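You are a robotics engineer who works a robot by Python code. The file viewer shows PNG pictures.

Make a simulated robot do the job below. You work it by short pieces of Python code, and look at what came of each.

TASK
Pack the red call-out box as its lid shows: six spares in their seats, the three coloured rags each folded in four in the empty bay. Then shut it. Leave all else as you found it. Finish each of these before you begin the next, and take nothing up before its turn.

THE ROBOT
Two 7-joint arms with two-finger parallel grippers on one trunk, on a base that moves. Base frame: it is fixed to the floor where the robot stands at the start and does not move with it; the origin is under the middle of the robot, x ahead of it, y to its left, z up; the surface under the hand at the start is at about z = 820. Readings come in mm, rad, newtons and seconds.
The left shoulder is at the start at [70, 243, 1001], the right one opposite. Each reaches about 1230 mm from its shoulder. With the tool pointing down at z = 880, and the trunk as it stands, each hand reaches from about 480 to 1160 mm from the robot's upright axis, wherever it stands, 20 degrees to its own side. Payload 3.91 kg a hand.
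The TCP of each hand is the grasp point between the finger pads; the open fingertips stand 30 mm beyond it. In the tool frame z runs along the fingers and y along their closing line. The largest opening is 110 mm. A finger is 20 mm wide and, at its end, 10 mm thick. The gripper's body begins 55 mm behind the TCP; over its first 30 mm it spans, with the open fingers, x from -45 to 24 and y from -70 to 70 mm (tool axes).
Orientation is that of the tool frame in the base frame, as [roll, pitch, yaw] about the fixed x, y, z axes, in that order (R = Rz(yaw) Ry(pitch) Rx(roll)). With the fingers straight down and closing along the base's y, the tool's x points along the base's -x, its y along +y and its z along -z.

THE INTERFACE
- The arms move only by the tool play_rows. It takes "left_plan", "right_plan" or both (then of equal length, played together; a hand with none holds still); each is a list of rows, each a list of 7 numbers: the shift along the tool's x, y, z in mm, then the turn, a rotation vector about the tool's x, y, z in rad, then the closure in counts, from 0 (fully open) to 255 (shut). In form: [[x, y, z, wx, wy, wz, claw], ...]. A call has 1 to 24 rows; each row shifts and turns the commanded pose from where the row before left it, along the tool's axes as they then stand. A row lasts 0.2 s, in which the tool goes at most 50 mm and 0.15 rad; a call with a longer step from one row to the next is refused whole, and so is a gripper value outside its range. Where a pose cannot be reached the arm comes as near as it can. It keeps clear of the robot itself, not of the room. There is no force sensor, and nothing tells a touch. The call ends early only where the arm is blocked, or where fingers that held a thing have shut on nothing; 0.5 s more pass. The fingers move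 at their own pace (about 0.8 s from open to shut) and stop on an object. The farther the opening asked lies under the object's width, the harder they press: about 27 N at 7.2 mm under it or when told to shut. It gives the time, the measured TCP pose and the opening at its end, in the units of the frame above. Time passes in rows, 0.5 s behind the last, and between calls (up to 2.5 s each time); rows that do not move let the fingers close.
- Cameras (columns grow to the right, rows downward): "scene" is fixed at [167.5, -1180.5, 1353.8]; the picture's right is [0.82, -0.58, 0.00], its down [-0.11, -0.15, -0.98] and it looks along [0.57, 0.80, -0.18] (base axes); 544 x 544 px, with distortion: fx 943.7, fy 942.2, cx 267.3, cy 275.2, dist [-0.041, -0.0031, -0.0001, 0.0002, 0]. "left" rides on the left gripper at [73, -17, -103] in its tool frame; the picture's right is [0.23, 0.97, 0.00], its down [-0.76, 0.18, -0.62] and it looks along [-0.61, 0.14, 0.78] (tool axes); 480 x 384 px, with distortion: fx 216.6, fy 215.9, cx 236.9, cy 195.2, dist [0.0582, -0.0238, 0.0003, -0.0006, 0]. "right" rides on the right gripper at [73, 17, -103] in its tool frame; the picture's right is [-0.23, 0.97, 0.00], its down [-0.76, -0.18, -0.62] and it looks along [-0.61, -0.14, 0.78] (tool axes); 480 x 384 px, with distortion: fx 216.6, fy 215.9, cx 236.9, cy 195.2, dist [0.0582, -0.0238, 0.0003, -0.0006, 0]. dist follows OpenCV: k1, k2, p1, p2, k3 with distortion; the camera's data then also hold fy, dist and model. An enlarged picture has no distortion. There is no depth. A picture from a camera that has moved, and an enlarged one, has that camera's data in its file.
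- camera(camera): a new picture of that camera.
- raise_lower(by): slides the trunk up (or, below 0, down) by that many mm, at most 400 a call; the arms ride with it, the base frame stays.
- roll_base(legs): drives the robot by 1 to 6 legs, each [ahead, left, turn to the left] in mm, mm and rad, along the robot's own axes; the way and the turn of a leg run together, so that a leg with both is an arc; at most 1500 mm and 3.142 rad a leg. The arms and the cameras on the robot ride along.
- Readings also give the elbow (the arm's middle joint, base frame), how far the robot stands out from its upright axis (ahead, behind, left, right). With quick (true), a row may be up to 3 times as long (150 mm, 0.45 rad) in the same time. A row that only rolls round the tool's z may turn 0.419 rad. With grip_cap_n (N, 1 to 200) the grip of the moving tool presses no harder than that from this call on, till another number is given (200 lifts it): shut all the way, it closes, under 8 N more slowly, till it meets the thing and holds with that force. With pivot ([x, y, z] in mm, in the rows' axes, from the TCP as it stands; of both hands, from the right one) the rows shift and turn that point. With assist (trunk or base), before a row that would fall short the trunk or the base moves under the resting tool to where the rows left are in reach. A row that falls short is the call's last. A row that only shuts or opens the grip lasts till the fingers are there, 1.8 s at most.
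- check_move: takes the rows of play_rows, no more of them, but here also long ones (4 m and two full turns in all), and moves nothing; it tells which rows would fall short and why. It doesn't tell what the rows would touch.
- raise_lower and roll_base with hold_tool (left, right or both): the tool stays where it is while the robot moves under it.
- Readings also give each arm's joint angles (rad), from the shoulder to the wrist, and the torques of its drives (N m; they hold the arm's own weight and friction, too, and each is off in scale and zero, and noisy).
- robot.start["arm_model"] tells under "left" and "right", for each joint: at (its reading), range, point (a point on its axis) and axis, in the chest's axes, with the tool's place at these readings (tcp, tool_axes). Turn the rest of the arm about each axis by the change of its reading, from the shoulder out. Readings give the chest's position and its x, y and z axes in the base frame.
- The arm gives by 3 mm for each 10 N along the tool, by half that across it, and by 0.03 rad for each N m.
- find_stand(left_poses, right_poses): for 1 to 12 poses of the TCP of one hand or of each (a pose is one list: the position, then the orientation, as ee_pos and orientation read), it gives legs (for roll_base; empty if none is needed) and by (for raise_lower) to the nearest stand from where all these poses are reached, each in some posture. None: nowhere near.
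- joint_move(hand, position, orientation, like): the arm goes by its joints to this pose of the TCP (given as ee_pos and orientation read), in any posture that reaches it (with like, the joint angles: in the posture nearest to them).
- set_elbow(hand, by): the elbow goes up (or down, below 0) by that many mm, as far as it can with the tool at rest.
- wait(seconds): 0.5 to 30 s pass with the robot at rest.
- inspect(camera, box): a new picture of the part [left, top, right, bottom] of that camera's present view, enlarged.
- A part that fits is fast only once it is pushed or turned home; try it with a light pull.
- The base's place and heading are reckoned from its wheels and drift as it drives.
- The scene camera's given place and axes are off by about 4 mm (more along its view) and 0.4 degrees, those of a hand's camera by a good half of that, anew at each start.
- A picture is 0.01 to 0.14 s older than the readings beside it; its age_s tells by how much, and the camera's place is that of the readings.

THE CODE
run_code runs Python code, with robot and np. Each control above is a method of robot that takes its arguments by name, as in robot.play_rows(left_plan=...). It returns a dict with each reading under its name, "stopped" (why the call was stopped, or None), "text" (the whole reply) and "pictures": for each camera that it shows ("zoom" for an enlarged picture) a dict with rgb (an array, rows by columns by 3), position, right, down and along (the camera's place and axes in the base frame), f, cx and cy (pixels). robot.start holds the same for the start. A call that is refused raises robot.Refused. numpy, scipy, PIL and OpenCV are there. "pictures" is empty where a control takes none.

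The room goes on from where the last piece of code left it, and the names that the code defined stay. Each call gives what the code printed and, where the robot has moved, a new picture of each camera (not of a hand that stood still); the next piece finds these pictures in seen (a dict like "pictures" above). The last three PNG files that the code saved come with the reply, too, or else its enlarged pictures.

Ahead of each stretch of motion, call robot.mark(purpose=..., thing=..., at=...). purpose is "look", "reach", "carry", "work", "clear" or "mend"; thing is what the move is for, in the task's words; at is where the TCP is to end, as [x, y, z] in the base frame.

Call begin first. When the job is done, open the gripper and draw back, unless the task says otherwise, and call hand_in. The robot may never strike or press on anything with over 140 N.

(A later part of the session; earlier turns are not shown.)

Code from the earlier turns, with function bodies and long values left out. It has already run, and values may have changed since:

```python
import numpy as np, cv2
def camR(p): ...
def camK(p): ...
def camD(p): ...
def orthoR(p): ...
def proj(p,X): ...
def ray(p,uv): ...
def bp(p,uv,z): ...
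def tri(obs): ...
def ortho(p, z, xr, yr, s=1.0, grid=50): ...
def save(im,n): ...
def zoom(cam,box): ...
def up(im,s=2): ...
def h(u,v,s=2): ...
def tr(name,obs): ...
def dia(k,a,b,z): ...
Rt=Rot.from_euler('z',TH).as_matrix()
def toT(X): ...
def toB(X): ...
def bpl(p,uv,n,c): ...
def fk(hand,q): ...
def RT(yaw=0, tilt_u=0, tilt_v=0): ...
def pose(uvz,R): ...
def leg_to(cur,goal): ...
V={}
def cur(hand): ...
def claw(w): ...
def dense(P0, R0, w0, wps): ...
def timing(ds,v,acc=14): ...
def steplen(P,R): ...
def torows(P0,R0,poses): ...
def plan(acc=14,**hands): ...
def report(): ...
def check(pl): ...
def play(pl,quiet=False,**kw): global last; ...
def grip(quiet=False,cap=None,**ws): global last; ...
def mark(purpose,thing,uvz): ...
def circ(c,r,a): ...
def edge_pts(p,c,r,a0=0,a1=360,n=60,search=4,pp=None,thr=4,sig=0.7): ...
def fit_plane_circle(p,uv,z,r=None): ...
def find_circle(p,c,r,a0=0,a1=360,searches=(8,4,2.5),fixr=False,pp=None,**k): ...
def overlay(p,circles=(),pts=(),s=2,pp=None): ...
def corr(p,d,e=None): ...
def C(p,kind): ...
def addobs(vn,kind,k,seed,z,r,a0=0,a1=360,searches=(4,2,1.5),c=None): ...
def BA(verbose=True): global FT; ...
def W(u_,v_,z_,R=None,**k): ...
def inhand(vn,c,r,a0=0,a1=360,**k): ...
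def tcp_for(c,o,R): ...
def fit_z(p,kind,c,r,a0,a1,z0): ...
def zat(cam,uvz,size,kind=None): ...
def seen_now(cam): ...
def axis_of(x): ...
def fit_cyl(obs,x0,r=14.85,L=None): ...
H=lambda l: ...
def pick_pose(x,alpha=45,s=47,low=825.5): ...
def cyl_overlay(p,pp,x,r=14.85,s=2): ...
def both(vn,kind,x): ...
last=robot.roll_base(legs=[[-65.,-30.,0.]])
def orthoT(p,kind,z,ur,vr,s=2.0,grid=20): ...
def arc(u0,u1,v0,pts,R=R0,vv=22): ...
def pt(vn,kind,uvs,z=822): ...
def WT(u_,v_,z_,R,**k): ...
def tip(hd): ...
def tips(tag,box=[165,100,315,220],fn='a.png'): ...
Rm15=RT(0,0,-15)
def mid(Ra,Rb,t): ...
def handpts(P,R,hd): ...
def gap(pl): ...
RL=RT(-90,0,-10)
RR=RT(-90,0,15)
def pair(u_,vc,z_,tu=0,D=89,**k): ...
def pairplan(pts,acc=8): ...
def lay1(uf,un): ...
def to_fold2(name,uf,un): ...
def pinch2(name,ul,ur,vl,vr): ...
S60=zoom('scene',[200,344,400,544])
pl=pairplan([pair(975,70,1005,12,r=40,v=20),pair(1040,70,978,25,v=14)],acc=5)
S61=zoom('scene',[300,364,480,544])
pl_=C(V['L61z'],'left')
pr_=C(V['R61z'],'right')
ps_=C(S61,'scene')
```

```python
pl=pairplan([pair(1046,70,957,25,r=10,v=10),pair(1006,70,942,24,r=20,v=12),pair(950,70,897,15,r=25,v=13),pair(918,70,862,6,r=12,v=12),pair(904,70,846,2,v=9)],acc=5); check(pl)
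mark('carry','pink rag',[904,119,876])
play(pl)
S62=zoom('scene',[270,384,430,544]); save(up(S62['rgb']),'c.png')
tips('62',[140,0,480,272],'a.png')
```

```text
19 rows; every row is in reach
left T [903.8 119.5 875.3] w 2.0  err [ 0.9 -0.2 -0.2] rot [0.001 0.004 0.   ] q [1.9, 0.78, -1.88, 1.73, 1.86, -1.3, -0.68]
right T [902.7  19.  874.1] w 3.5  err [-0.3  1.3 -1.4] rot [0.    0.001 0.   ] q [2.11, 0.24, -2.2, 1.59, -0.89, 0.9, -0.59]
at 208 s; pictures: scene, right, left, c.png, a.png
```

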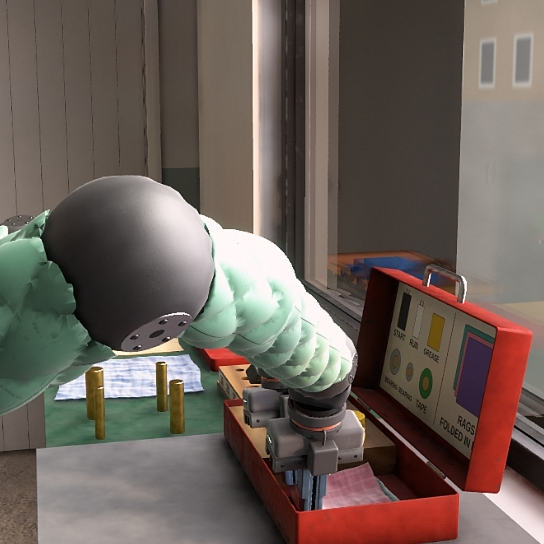

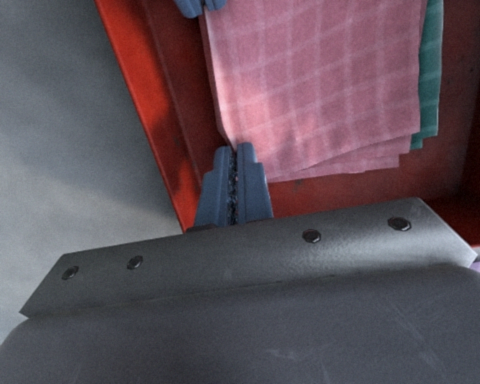

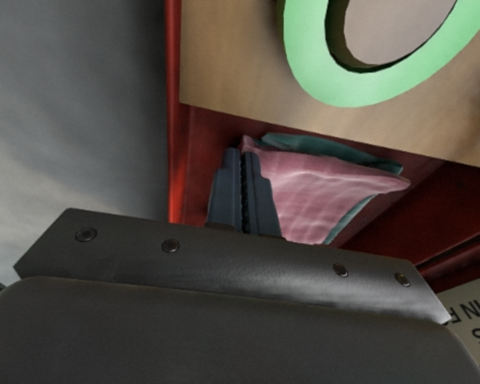

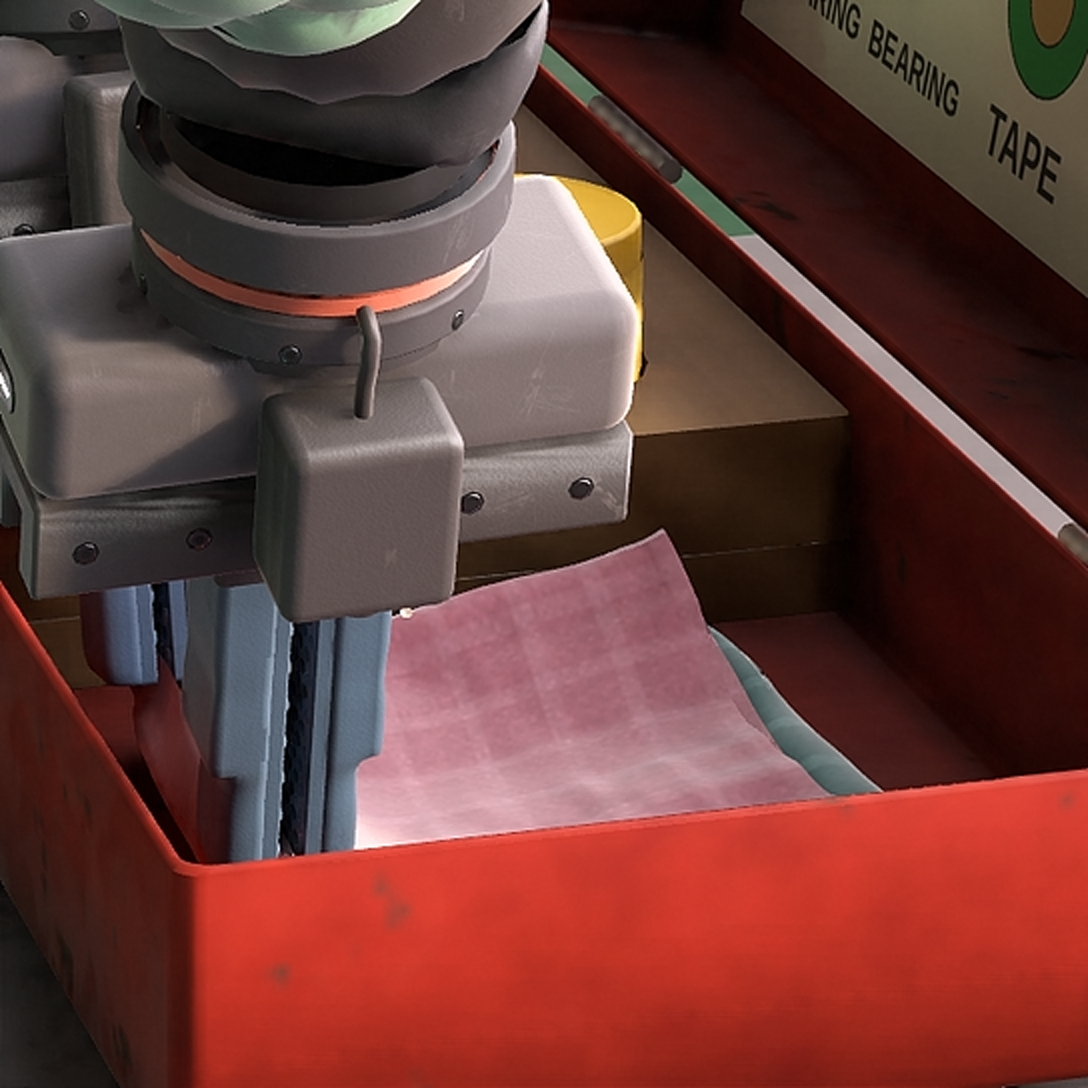

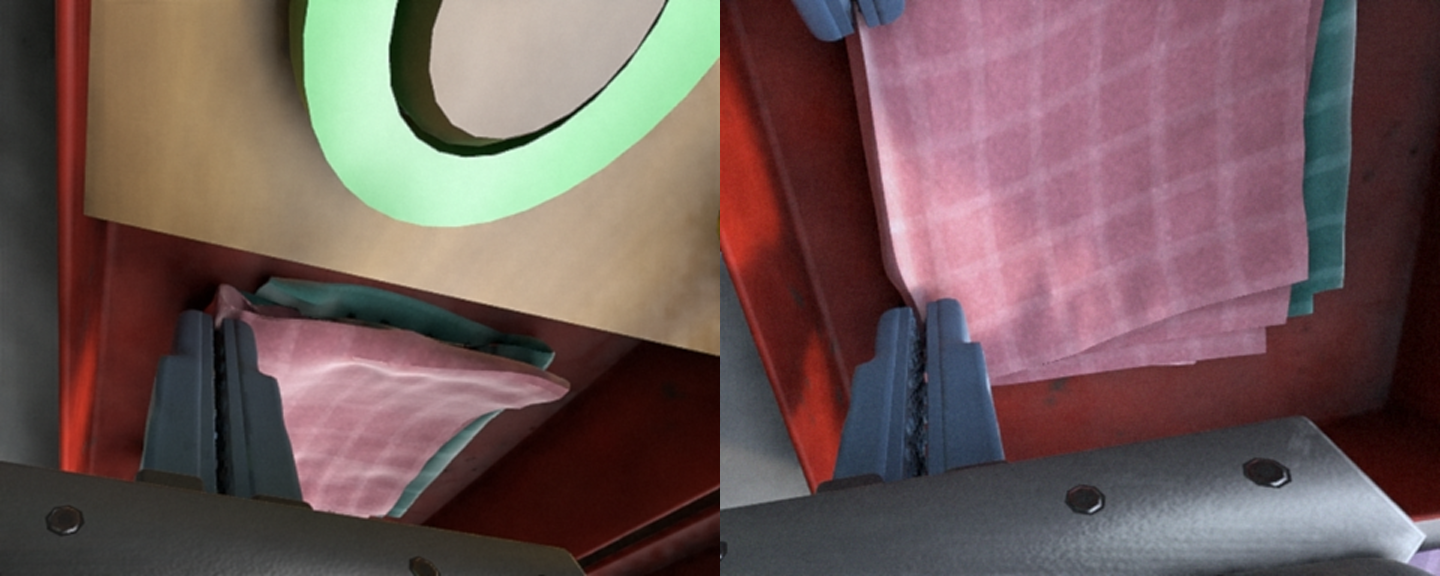

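```python
mark('clear','pink rag',[915,119,960])
play(pairplan([pair(902,70,847,2,w=18,v=1.2)],acc=3),quiet=True)
play(pairplan([pair(901,70,880,1,r=15,v=18),pair(925,70,950,0,v=30)],acc=10),quiet=True)
a=seen_now('left'); b=seen_now('right')
save(np.hstack([orthoT(a,'left',840,(860,1090),(-50,170),3),orthoT(b,'right',840,(860,1090),(-50,170),3)]),'b.png')
save(up(zoom('scene',[270,404,470,544])['rgb']),'c.png')
R90=RT(-90)
pl=plan(left=[WT(960,20,965,mid(RL,R90,.4),w=30,r=60),WT(1005,-127,945,R90)],right=[WT(960,-140,965,mid(RR,R90,.4),w=30,r=60),WT(1005,-360,945,R90)]); check(pl); print(gap(pl)); assert gap(pl).min()>15
mark('reach','purple rag',[1005,-127,851])
play(pl); print(toT(last['left_elbow']).round(0),toT(last['right_elbow']).round(0))
V['L63']=seen_now('left'); V['R63']=seen_now('right')
save(np.hstack([orthoT(V['L63'],'left',822,(850,1170),(-260,-80),3),orthoT(V['R63'],'right',822,(850,1170),(-430,-250),3)]),'a.png')
```

```text
13 rows; every row is in reach
[23. 26. 32. 40. 49. 58. 63. 68. 74. 80. 85. 88. 89.]
left T [1004.4 -127.6  975.4] w 31.0  err [-0.6 -0.6  0.4] rot [ 0.     0.002 -0.003] q [1.93, 0.23, -1.84, 1.21, 1.96, -1.52, -0.65]
right T [1003.9 -358.8  974.5] w 30.0  err [-1.1  1.2 -0.5] rot [ 0.002 -0.     0.002] q [2.13, 0.61, -2.18, 1.38, -1.08, 1.42, -0.98]
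[ 663.  253. 1182.] [ 559. -604. 1229.]
at 214 s; pictures: scene, right, left, b.png, c.png, a.png
```

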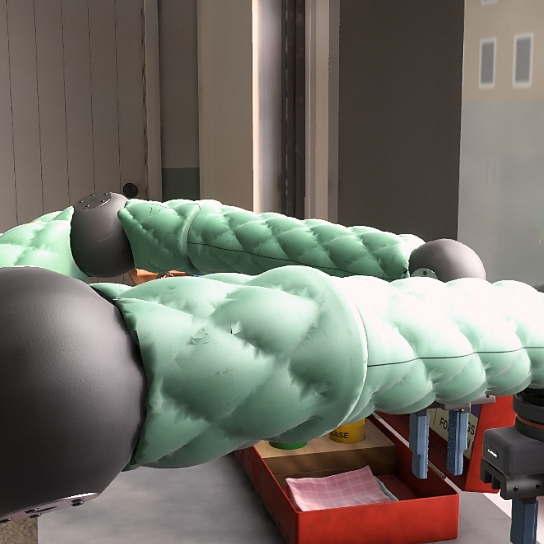

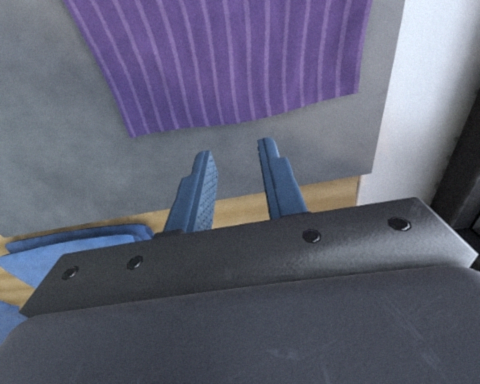

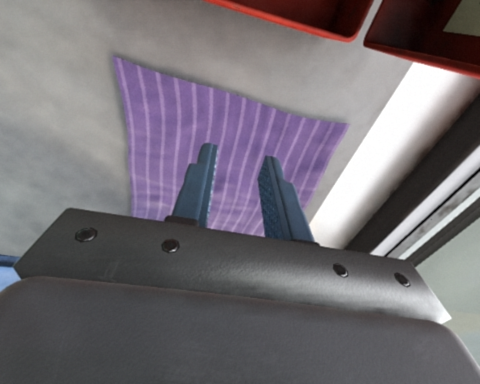

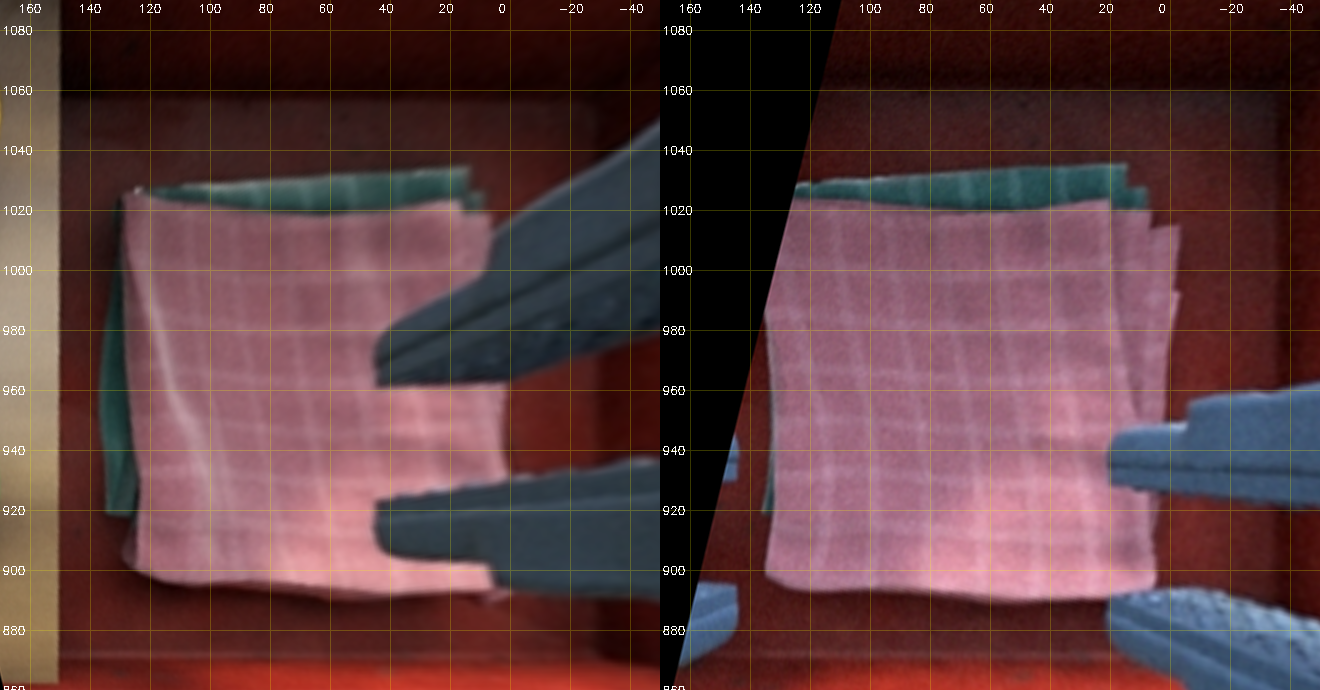

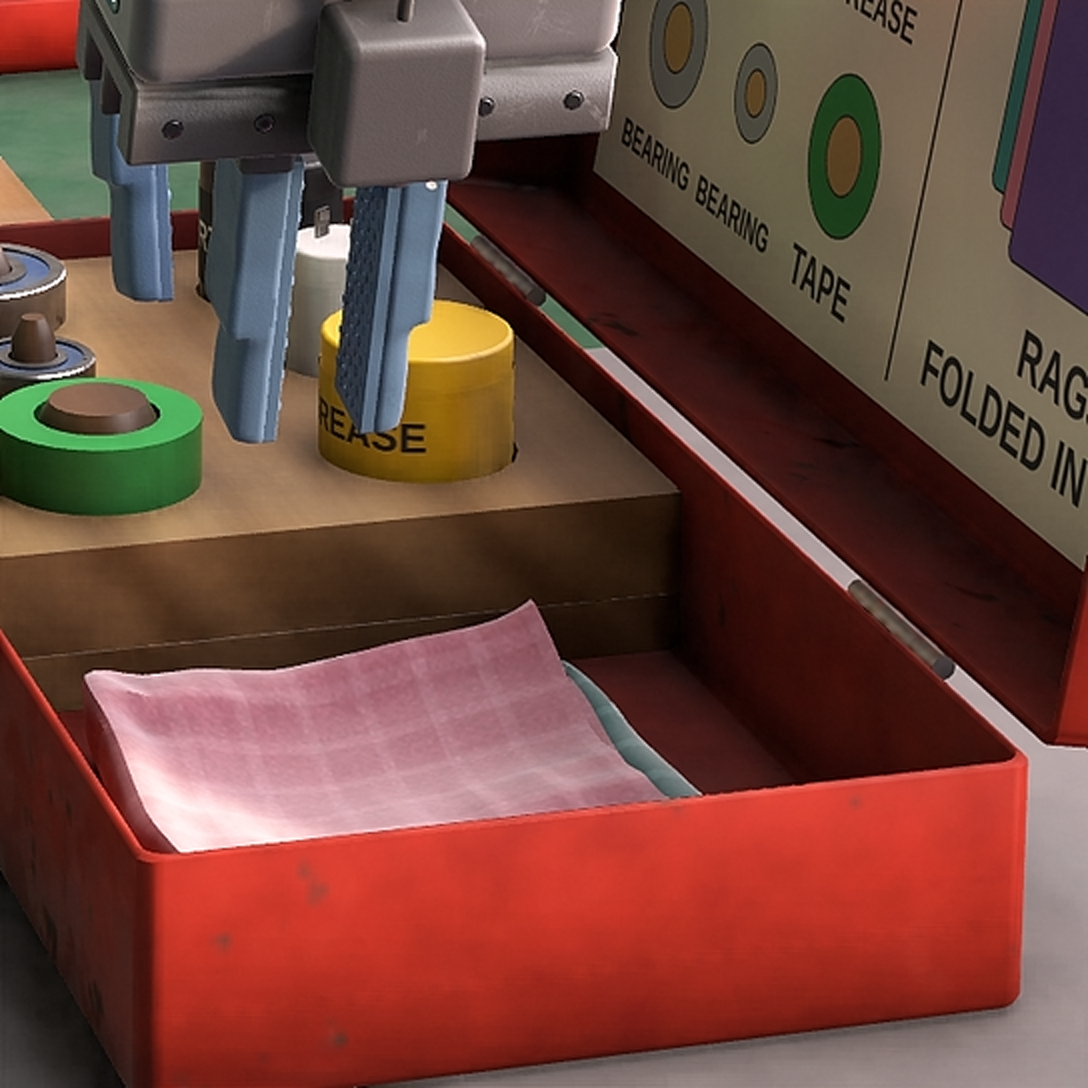

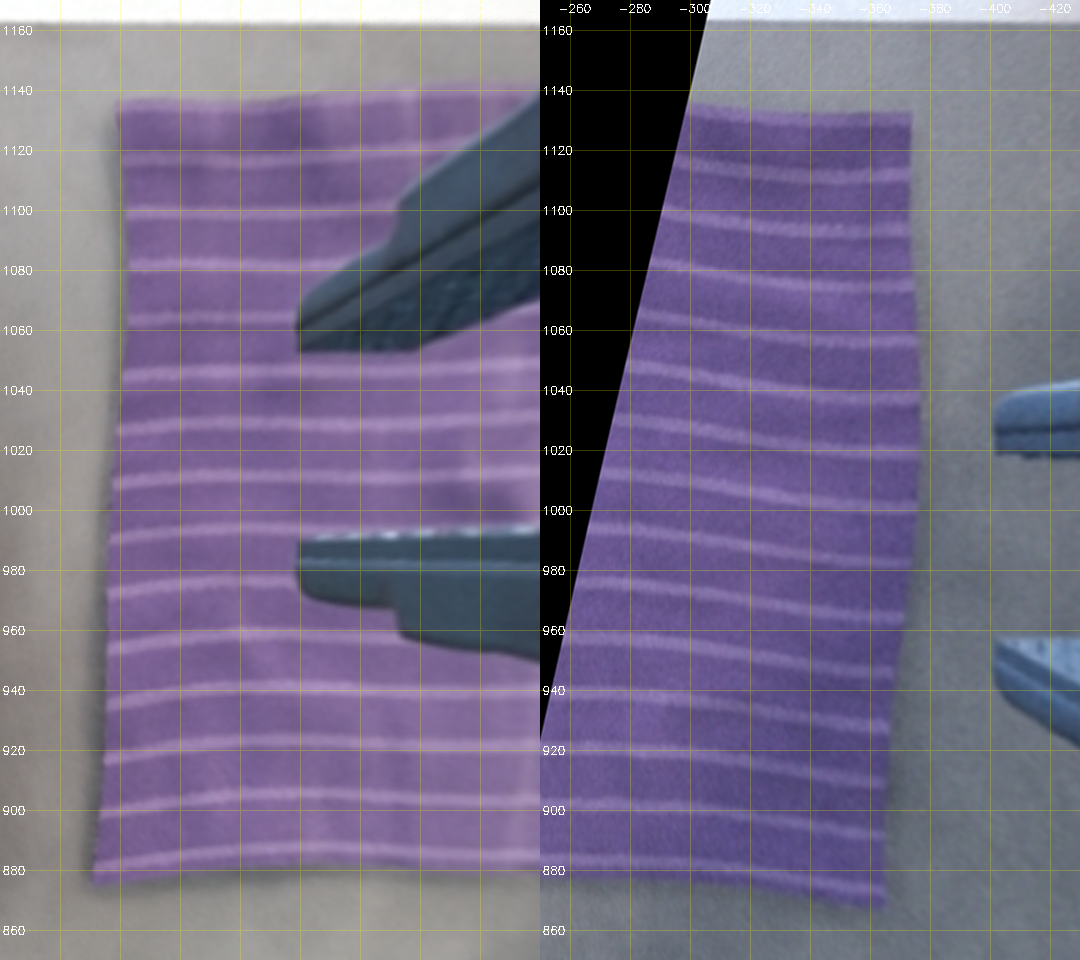

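```python
pl=plan(left=[WT(1006.5,-132,845,R90,r=8),WT(1006.5,-132,818.3,R90,v=10)],right=[WT(1000.5,-362,845,R90,r=8),WT(1000.5,-362,818.3,R90,v=10)]); check(pl)
mark('reach','purple rag',[1006,-132,851]); play(pl)
mark('work','purple rag',[1006,-132,851]); grip(left=0,right=0)
tips('64',[140,80,330,232],'b.png')
def swing(t):
    th=np.radians(90*t); c=np.array([1003-289*t,-247+132*t**1.6]); d=115*np.array([-np.sin(th),np.cos(th)]); R=RT(-90+90*t)
    return WT(*(c+d),962,R,r=30,v=28),WT(*(c-d),962,R,r=30,v=28)
pts=[(WT(1004,-132,950,R90,r=35,v=26),WT(1001,-362,950,R90,r=35,v=26))]+[swing(t) for t in np.linspace(1/6,1,6)]
pl=pairplan(pts,acc=7); check(pl); print(gap(pl))
print([ (tuple(toT(a[0]).round(0)),tuple(toT(b[0]).round(0))) for a,b in zip(pl['left'][1][::3],pl['right'][1][::3])])
```

```text
8 rows; every row is in reach
left T [1005.3 -132.3  851.4] w 29.8  err [-1.2 -0.3  3.1] rot [-0.    -0.002 -0.003] q [1.82, 0.22, -1.9, 1.25, 1.88, -1.4, -0.62]
right T [ 998.9 -360.6  851.7] w 30.0  err [-1.6  1.4  3.4] rot [ 0.    -0.     0.002] q [2.0, 0.65, -2.17, 1.44, -1.19, 1.3, -0.93]
left T [1006.  -132.5  851.4] w 2.8  err [-0.5 -0.5  3.1] rot [ 0.004 -0.002 -0.002] q [1.82, 0.22, -1.9, 1.25, 1.88, -1.4, -0.61]
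right T [ 999.6 -360.3  851.8] w 3.0  err [-0.9  1.7  3.5] rot [ 0.005 -0.002  0.002] q [1.99, 0.65, -2.16, 1.44, -1.19, 1.3, -0.94]
27 rows; every row is in reach
[85. 85. 85. 85. 85. 85. 85. 84. 84. 84. 84. 84. 84. 84. 84. 85. 84. 84.
 85. 84. 84. 86. 84. 84. 85. 86. 86.]
[((np.float64(1006.0), np.float64(-132.0), np.float64(852.0)), (np.float64(1001.0), np.float64(-362.0), np.float64(852.0))), ((np.float64(1006.0), np.float64(-132.0), np.float64(901.0)), (np.float64(1001.0), np.float64(-362.0), np.float64(901.0))), ((np.float64(995.0), np.float64(-132.0), np.float64(974.0)), (np.float64(999.0), np.float64(-360.0), np.float64(974.0))), ((np.float64(923.0), np.float64(-128.0), np.float64(991.0)), (np.float64(984.0), np.float64(-348.0), np.float64(991.0))), ((np.float64(848.0), np.float64(-125.0), np.float64(992.0)), (np.float64(963.0), np.float64(-322.0), np.float64(992.0))), ((np.float64(776.0), np.float64(-122.0), np.float64(992.0)), (np.float64(939.0), np.float64(-283.0), np.float64(992.0))), ((np.float64(710.0), np.float64(-120.0), np.float64(992.0)), (np.float64(909.0), np.float64(-234.0), np.float64(992.0))), ((np.float64(650.0), np.float64(-118.0), np.float64(992.0)), (np.float64(872.0), np.float64(-177.0), np.float64(992.0))), ((np.float64(607.0), np.float64(-116.0), np.float64(992.0)), (np.float64(836.0), np.float64(-125.0), np.float64(992.0)))]
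at 222 s; pictures: scene, right, left, b.png
```

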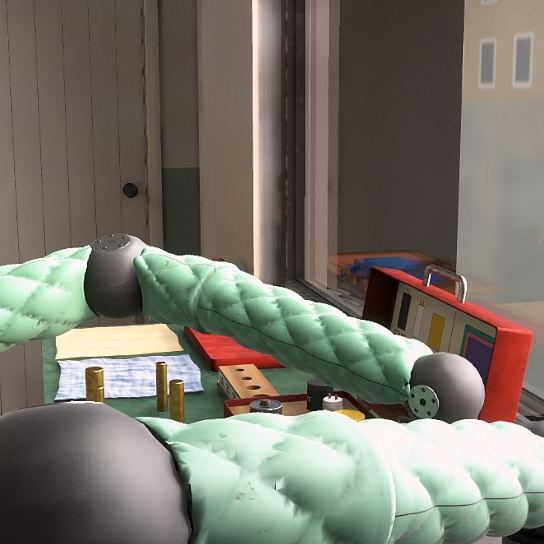

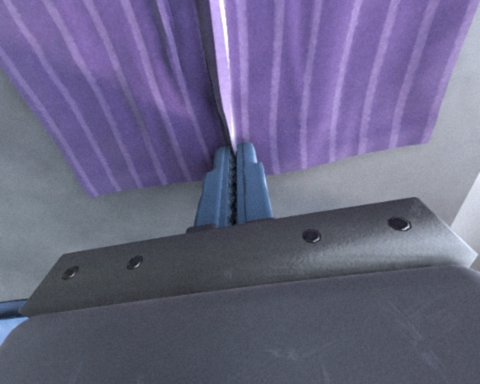

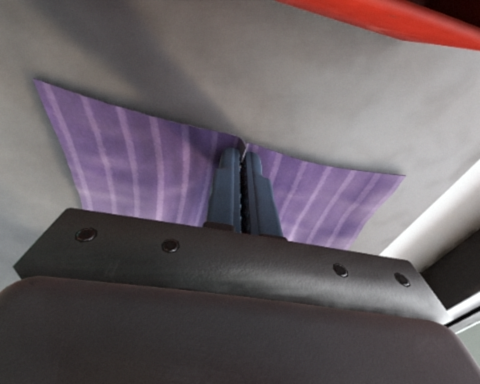

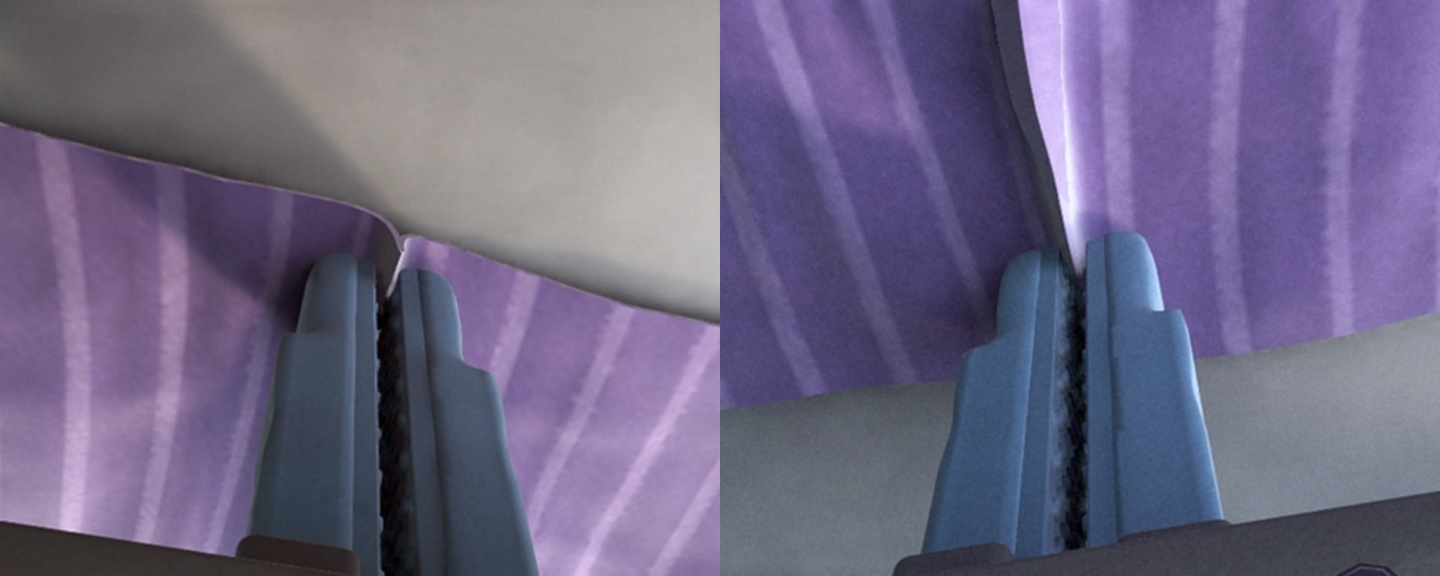

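```python
for a,b in pts: a['v']=b['v']=33
pl=pairplan(pts,acc=7); print(len(pl['left'][0]))
mark('work','purple rag',[599,-115,992])
play(pl); print(toT(last['left_elbow']).round(0),toT(last['right_elbow']).round(0))
tips('65',[110,0,360,200],'b.png')
```

```text
24
left T [ 598.5 -113.3  992. ] w 2.5  err [-0.5  1.7  0. ] rot [ 0.001  0.002 -0.004] q [2.39, 0.41, -1.98, 2.19, 2.19, -1.16, 1.48]
right T [ 828.3 -113.6  991.7] w 2.8  err [-0.7  1.4 -0.3] rot [0.004 0.005 0.002] q [2.08, 0.52, -1.87, 1.77, -1.15, 1.46, -1.98]
[ 518.  350. 1365.] [ 590. -557. 1230.]
at 228 s; pictures: scene, right, left, b.png
```

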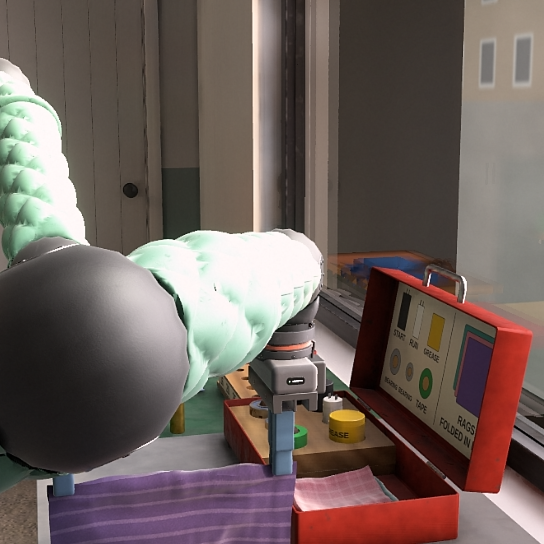

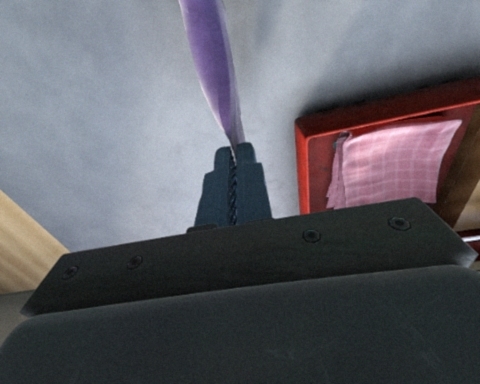

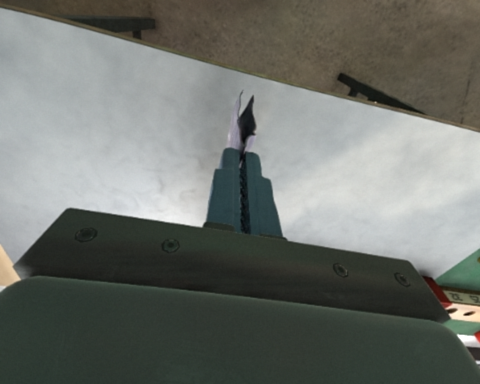

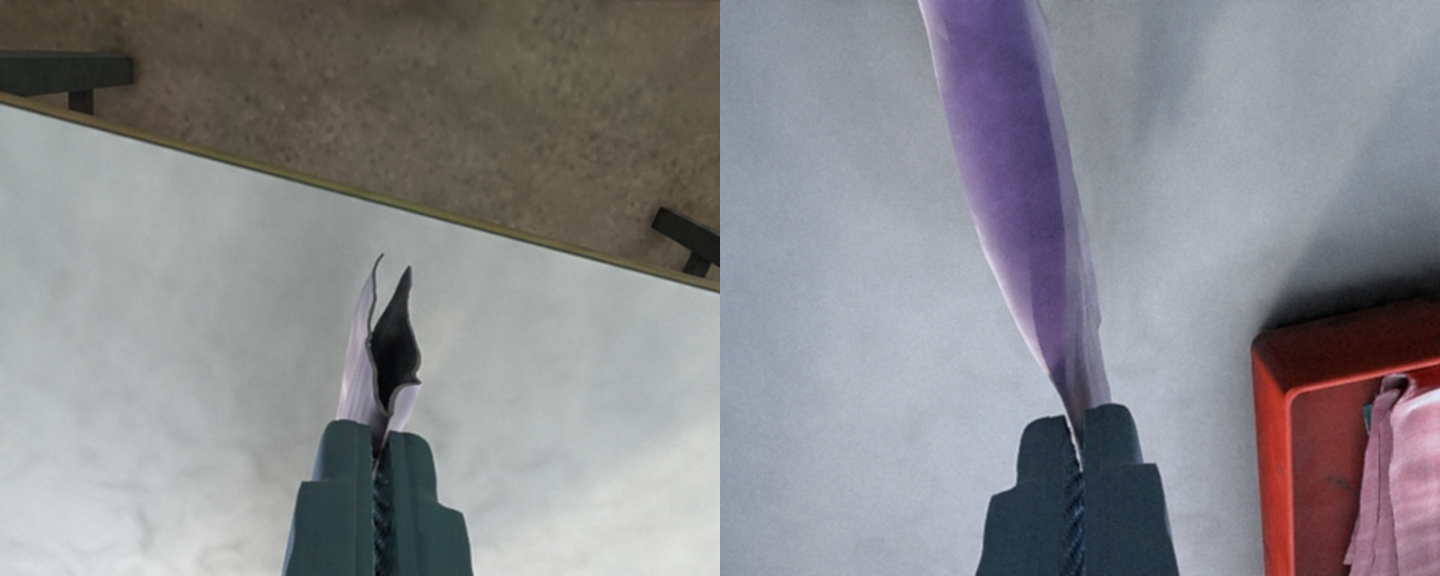

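```python
pl=lay1(599,829); check(pl); print(gap(pl).min())
mark('work','purple rag',[599,76,857])
play(pl); print(toT(last['left_elbow']).round(0),toT(last['right_elbow']).round(0))
tips('66',[60,0,360,240],'a.png')
```

```text
19 rows; every row is in reach
86.0
left T [599.4  76.7 856.2] w 2.5  err [ 0.4  0.9 -0.8] rot [-0.004 -0.     0.   ] q [2.22, 0.92, -2.18, 2.43, 1.83, -1.0, 1.33]
right T [828.4  77.4 856.8] w 2.8  err [-0.6  1.6 -0.2] rot [ 0.003  0.005 -0.002] q [1.96, 0.08, -1.97, 1.55, -1.22, 1.48, -1.81]
[ 451.  580. 1195.] [ 664. -330. 1196.]
at 234 s; pictures: scene, right, left, a.png
```

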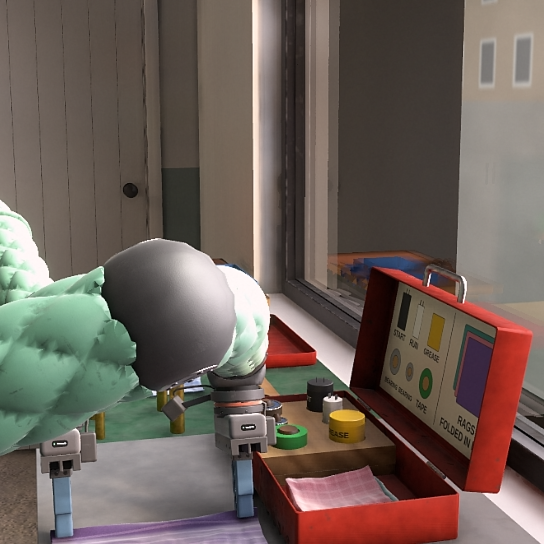

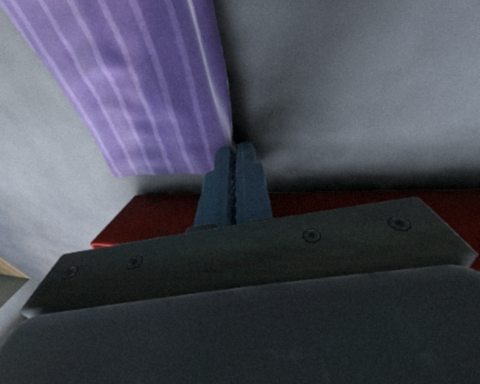

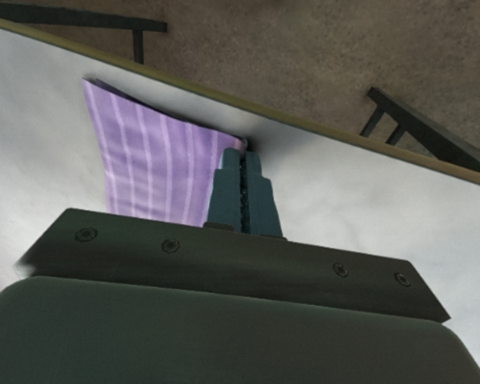

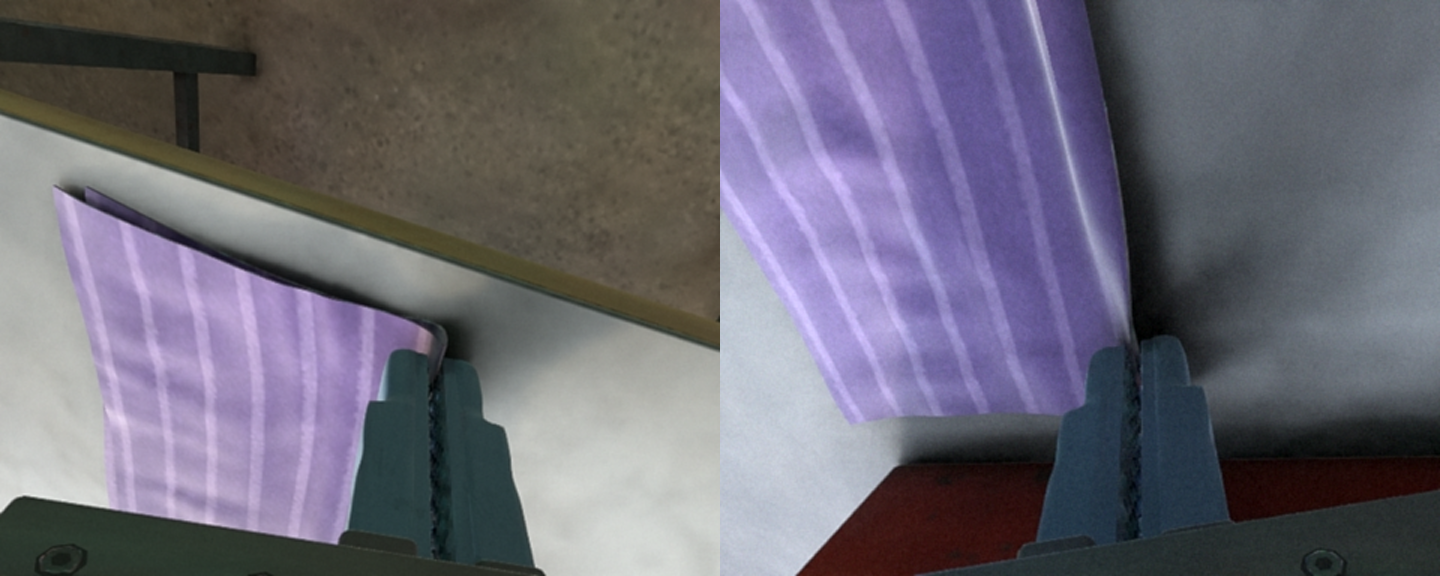

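```python
mark('clear','purple rag',[599,100,862])
play(plan(acc=4,left=[WT(599,78,828.5,Rm15,w=26,v=4),WT(599,92,833,Rm15,v=6)],right=[WT(829,78,828.5,Rm15,w=26,v=4),WT(829,92,833,Rm15,v=6)]),quiet=True)
pl=plan(left=[WT(602,105,905,mid(Rm15,RL,.1),r=40),WT(635,135,935,mid(Rm15,RL,.55),r=40),WT(718,88,930,RL,w=32)],
        right=[WT(825,70,910,mid(Rm15,RR,.1),r=40),WT(800,-50,935,mid(Rm15,RR,.55),r=40),WT(713,-45,930,RR,w=32)]); check(pl); print(gap(pl))
assert gap(pl).min()>25
mark('reach','purple rag',[714,69,851]); play(pl)
a=seen_now('left'); b=seen_now('right')
save(np.hstack([orthoT(a,'left',823,(560,880),(-90,110),3),orthoT(b,'right',823,(560,880),(-90,110),3)]),'a.png')
```

```text
16 rows; every row is in reach
[ 86.  85.  84.  83.  86.  92. 102. 110. 111. 105.  93.  78.  66.  58.
  55.  55.]
left T [718.6  93.2 958.7] w 30.2  err [ 0.6  0.  -0.8] rot [-0.005  0.002 -0.005] q [2.14, 0.9, -1.93, 2.13, 1.98, -1.31, -0.44]
right T [712.2 -51.3 958.4] w 32.5  err [-0.8  1.5 -0.6] rot [-0.002 -0.     0.004] q [2.25, 0.51, -2.05, 2.05, -1.0, 0.98, -0.3]
at 239 s; pictures: scene, right, left, a.png
```

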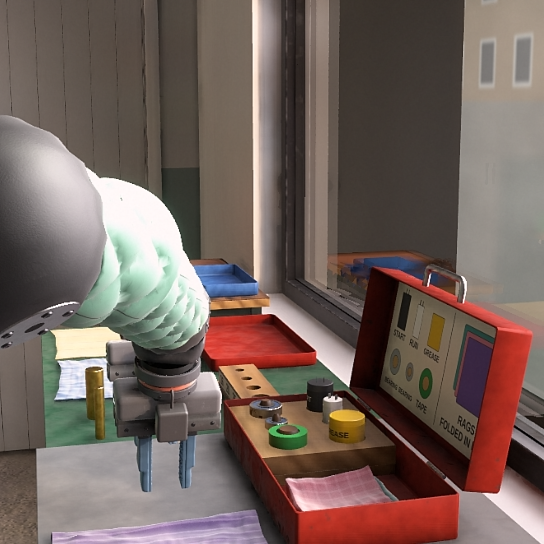

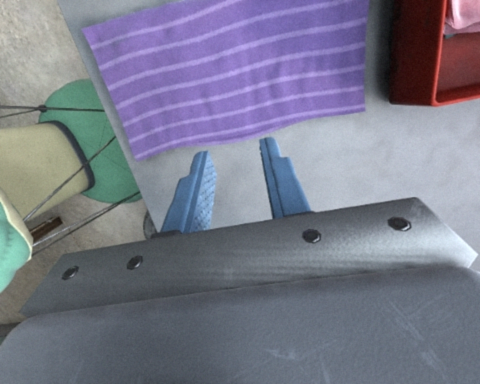

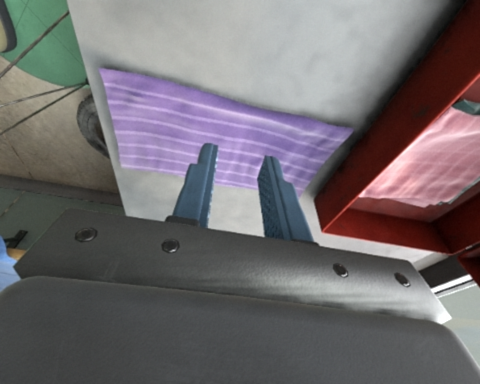

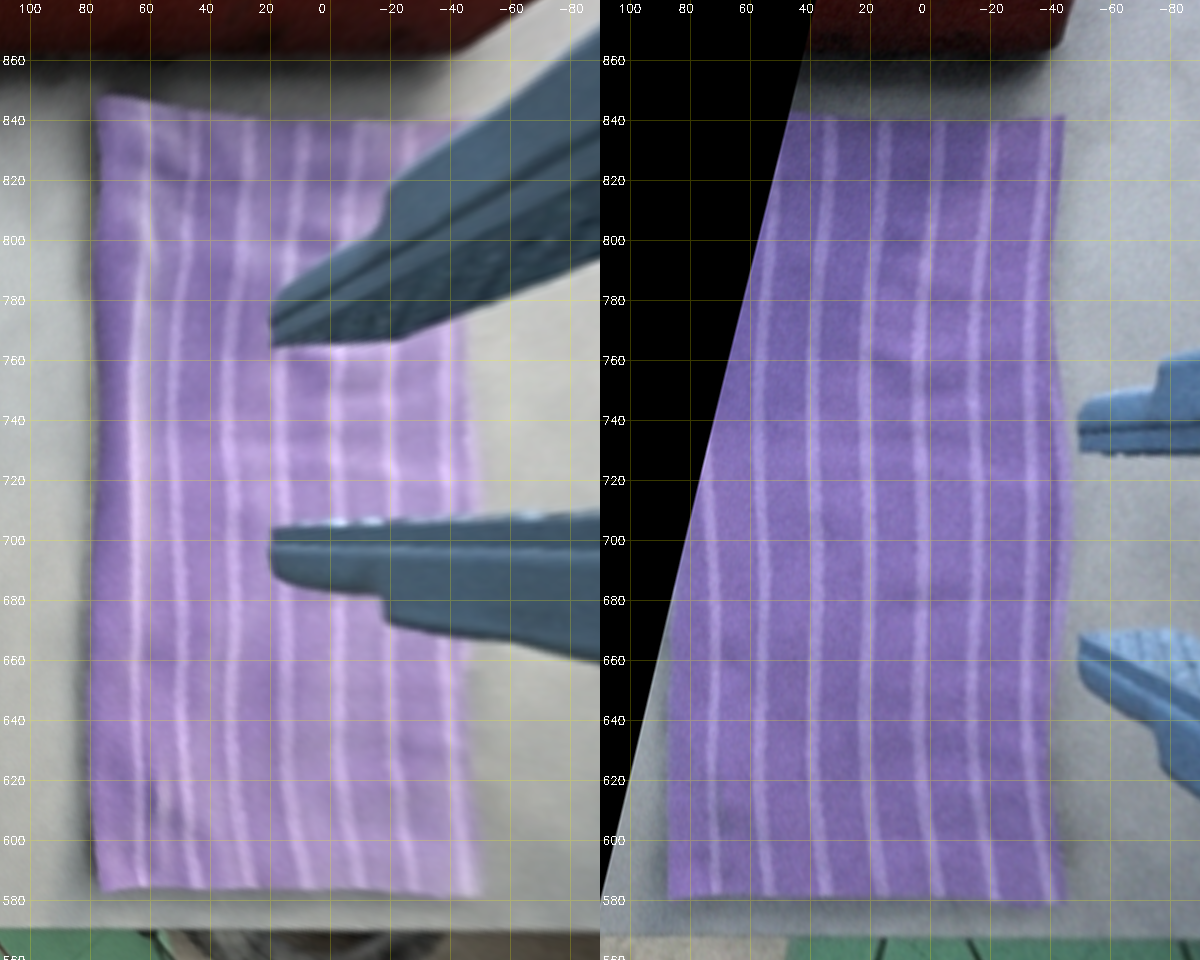

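```python
wl,wr=pinch2('purple rag',715,712.5,64,-25)
if min(wl,wr)>2.5:
    pl=pairplan([pair(714,19.5,950,0,r=45,v=26),pair(800,50,1025,0,r=45,v=26),pair(900,70,1018,0,v=20)],acc=6)
    mark('carry','purple rag',[1031,119,885])
    play(pl)
    S67=zoom('scene',[200,344,400,544]); save(up(S67['rgb']),'c.png')
    tips('67',[110,0,360,200],'a.png')
```

```text
left T [715.1  69.5 852.9] w 30.2  err [0.1 0.3 3.1] rot [-0.007 -0.002 -0.005] q [2.02, 0.85, -2.0, 2.17, 1.82, -1.17, -0.36]
right T [711.5 -31.1 853.8] w 30.0  err [-1.   1.7  4. ] rot [-0.002 -0.    -0.003] q [2.16, 0.43, -2.15, 2.07, -1.14, 0.82, -0.21]
left T [715.   69.4 852.9] w 4.2  err [0.  0.2 3.1] rot [-0.001 -0.006 -0.006] q [2.03, 0.84, -2.02, 2.17, 1.82, -1.16, -0.36]
right T [711.7 -30.8 853.8] w 3.5  err [-0.8  2.   4. ] rot [-0.004 -0.003 -0.005] q [2.16, 0.43, -2.15, 2.07, -1.15, 0.82, -0.21]
left T [ 900.4  119.4 1046.4] w 4.2  err [ 0.4 -0.3 -1.1] rot [-0.003 -0.004 -0.004] q [2.11, 0.73, -1.89, 1.63, 2.07, -1.47, -0.74]
right T [ 899.5   19.3 1046.5] w 2.8  err [-0.5  1.5 -1. ] rot [ 0.002  0.002 -0.003] q [2.15, 0.3, -1.95, 1.48, -0.87, 1.22, -0.56]
at 252 s; pictures: scene, right, left, b.png, c.png, a.png
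```

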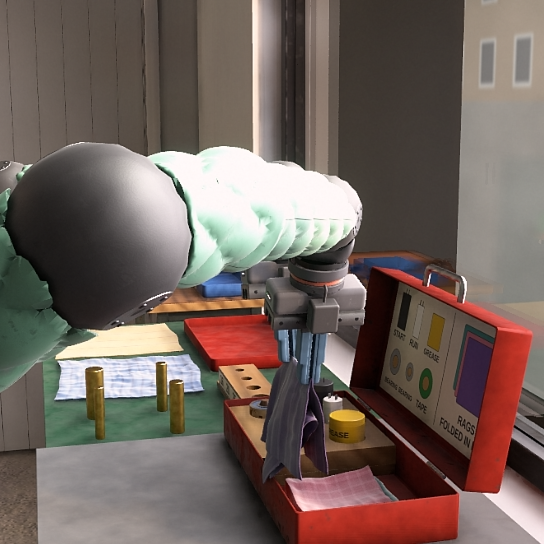

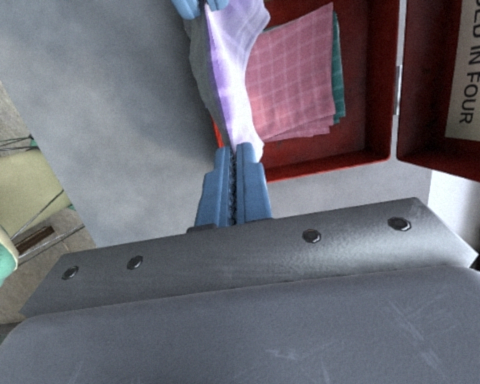

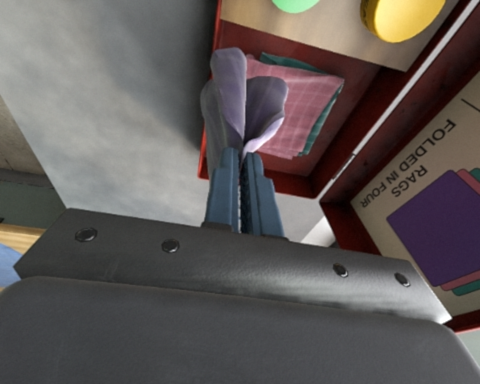

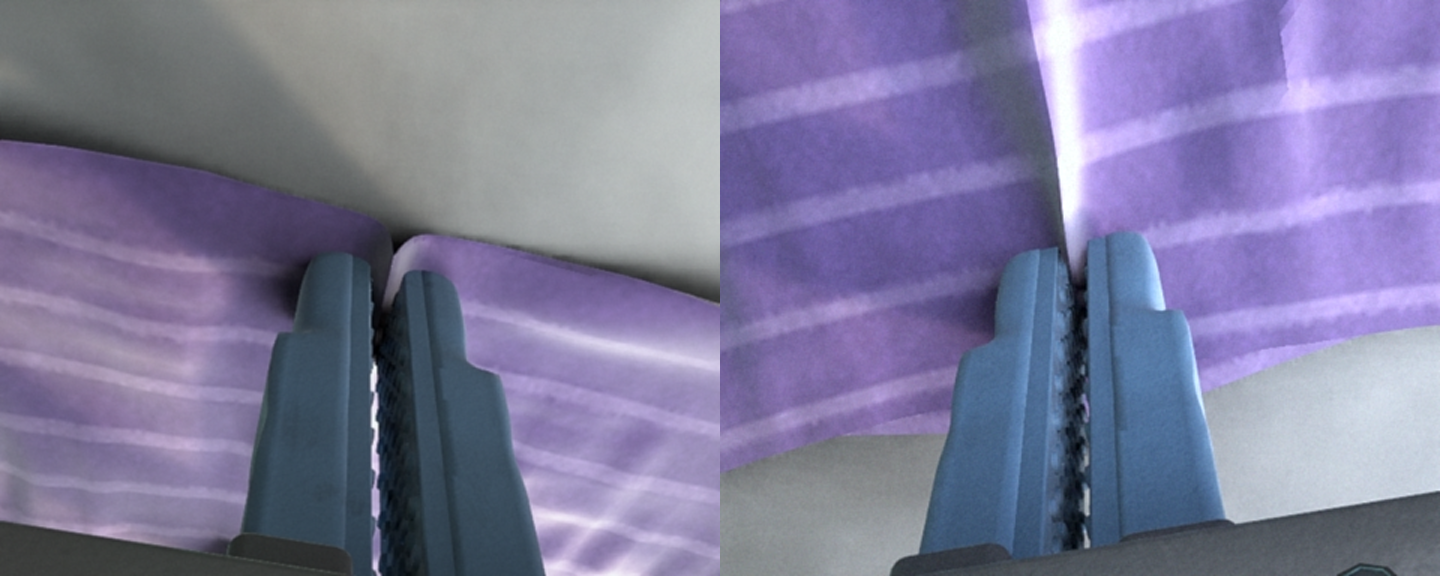

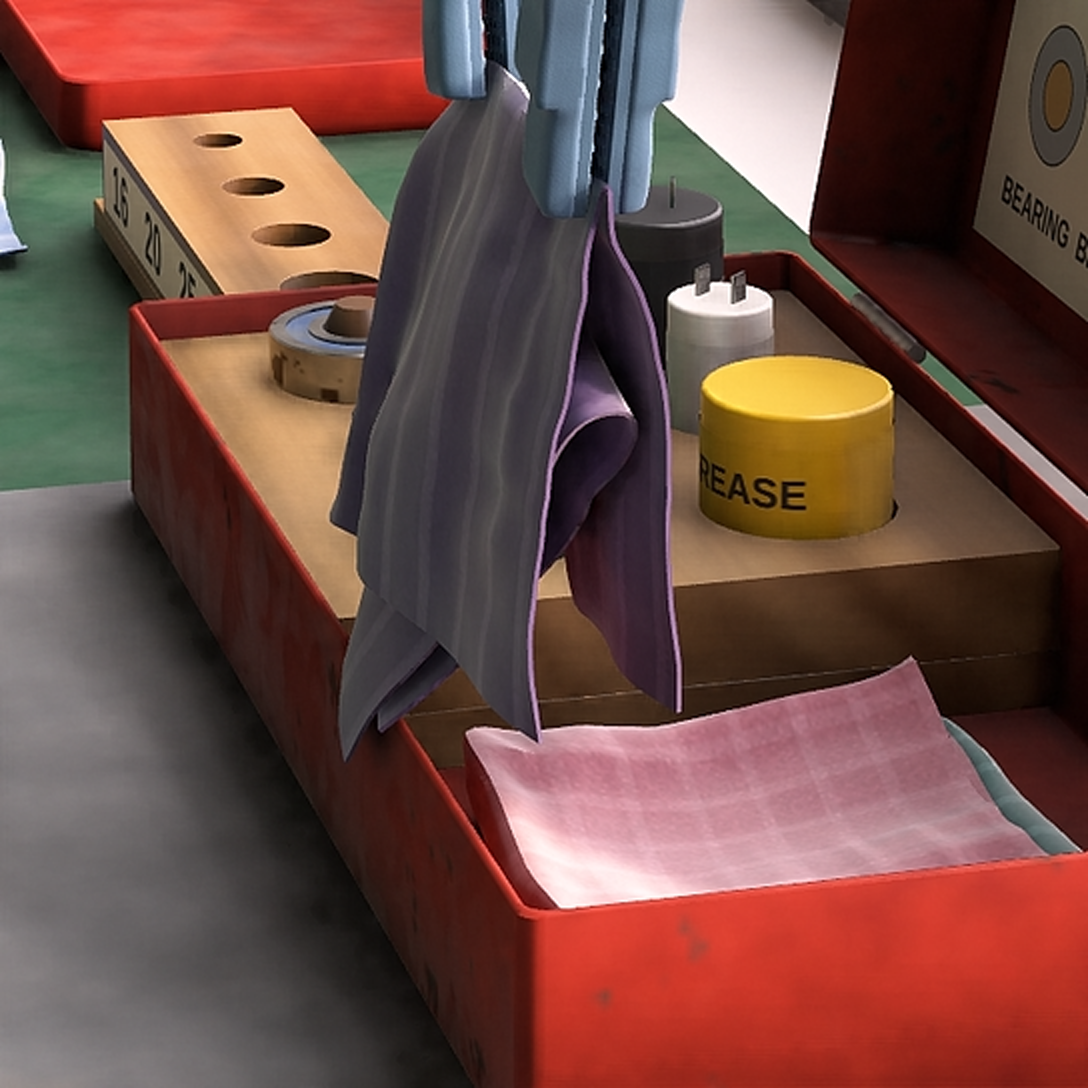

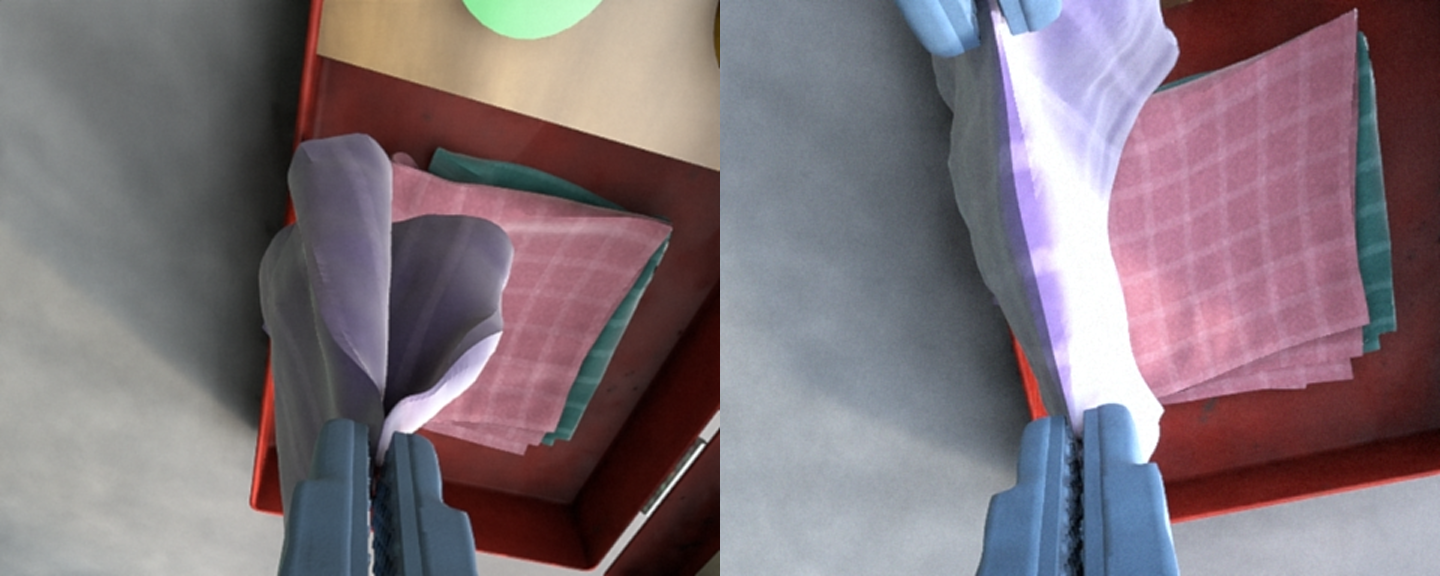

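```python
mark('mend','purple rag',[720,40,1150])
play(pairplan([pair(730,70,1045,0,v=24)],acc=6),quiet=True)
pl=plan(acc=6,left=[WT(728,118,1048,RL,w=28,v=5),WT(722,230,1040,RT(-90,0,-20),v=26)],right=[WT(728,26,1048,RR,v=5),WT(716,40,1125,R90,v=26)]); check(pl); print(gap(pl))
assert gap(pl).min()>15
play(pl)
save(up(zoom('scene',[30,280,294,544])['rgb']),'c.png')
```

```text
10 rows; every row is in reach
[ 23.  27.  34.  47.  65.  85. 101. 112. 119. 122.]
left T [ 723.1  240.5 1067.4] w 28.2  err [ 1.1  0.2 -0.8] rot [-0.002 -0.001 -0.005] q [2.22, 1.15, -1.84, 2.0, 2.17, -1.49, -0.71]
right T [ 716.3   40.9 1154.7] w 2.8  err [ 0.3  0.9 -0.3] rot [ 0.002  0.004 -0.004] q [2.42, 0.26, -1.92, 1.71, -0.77, 1.43, -0.33]
at 257 s; pictures: scene, right, left, c.png
```

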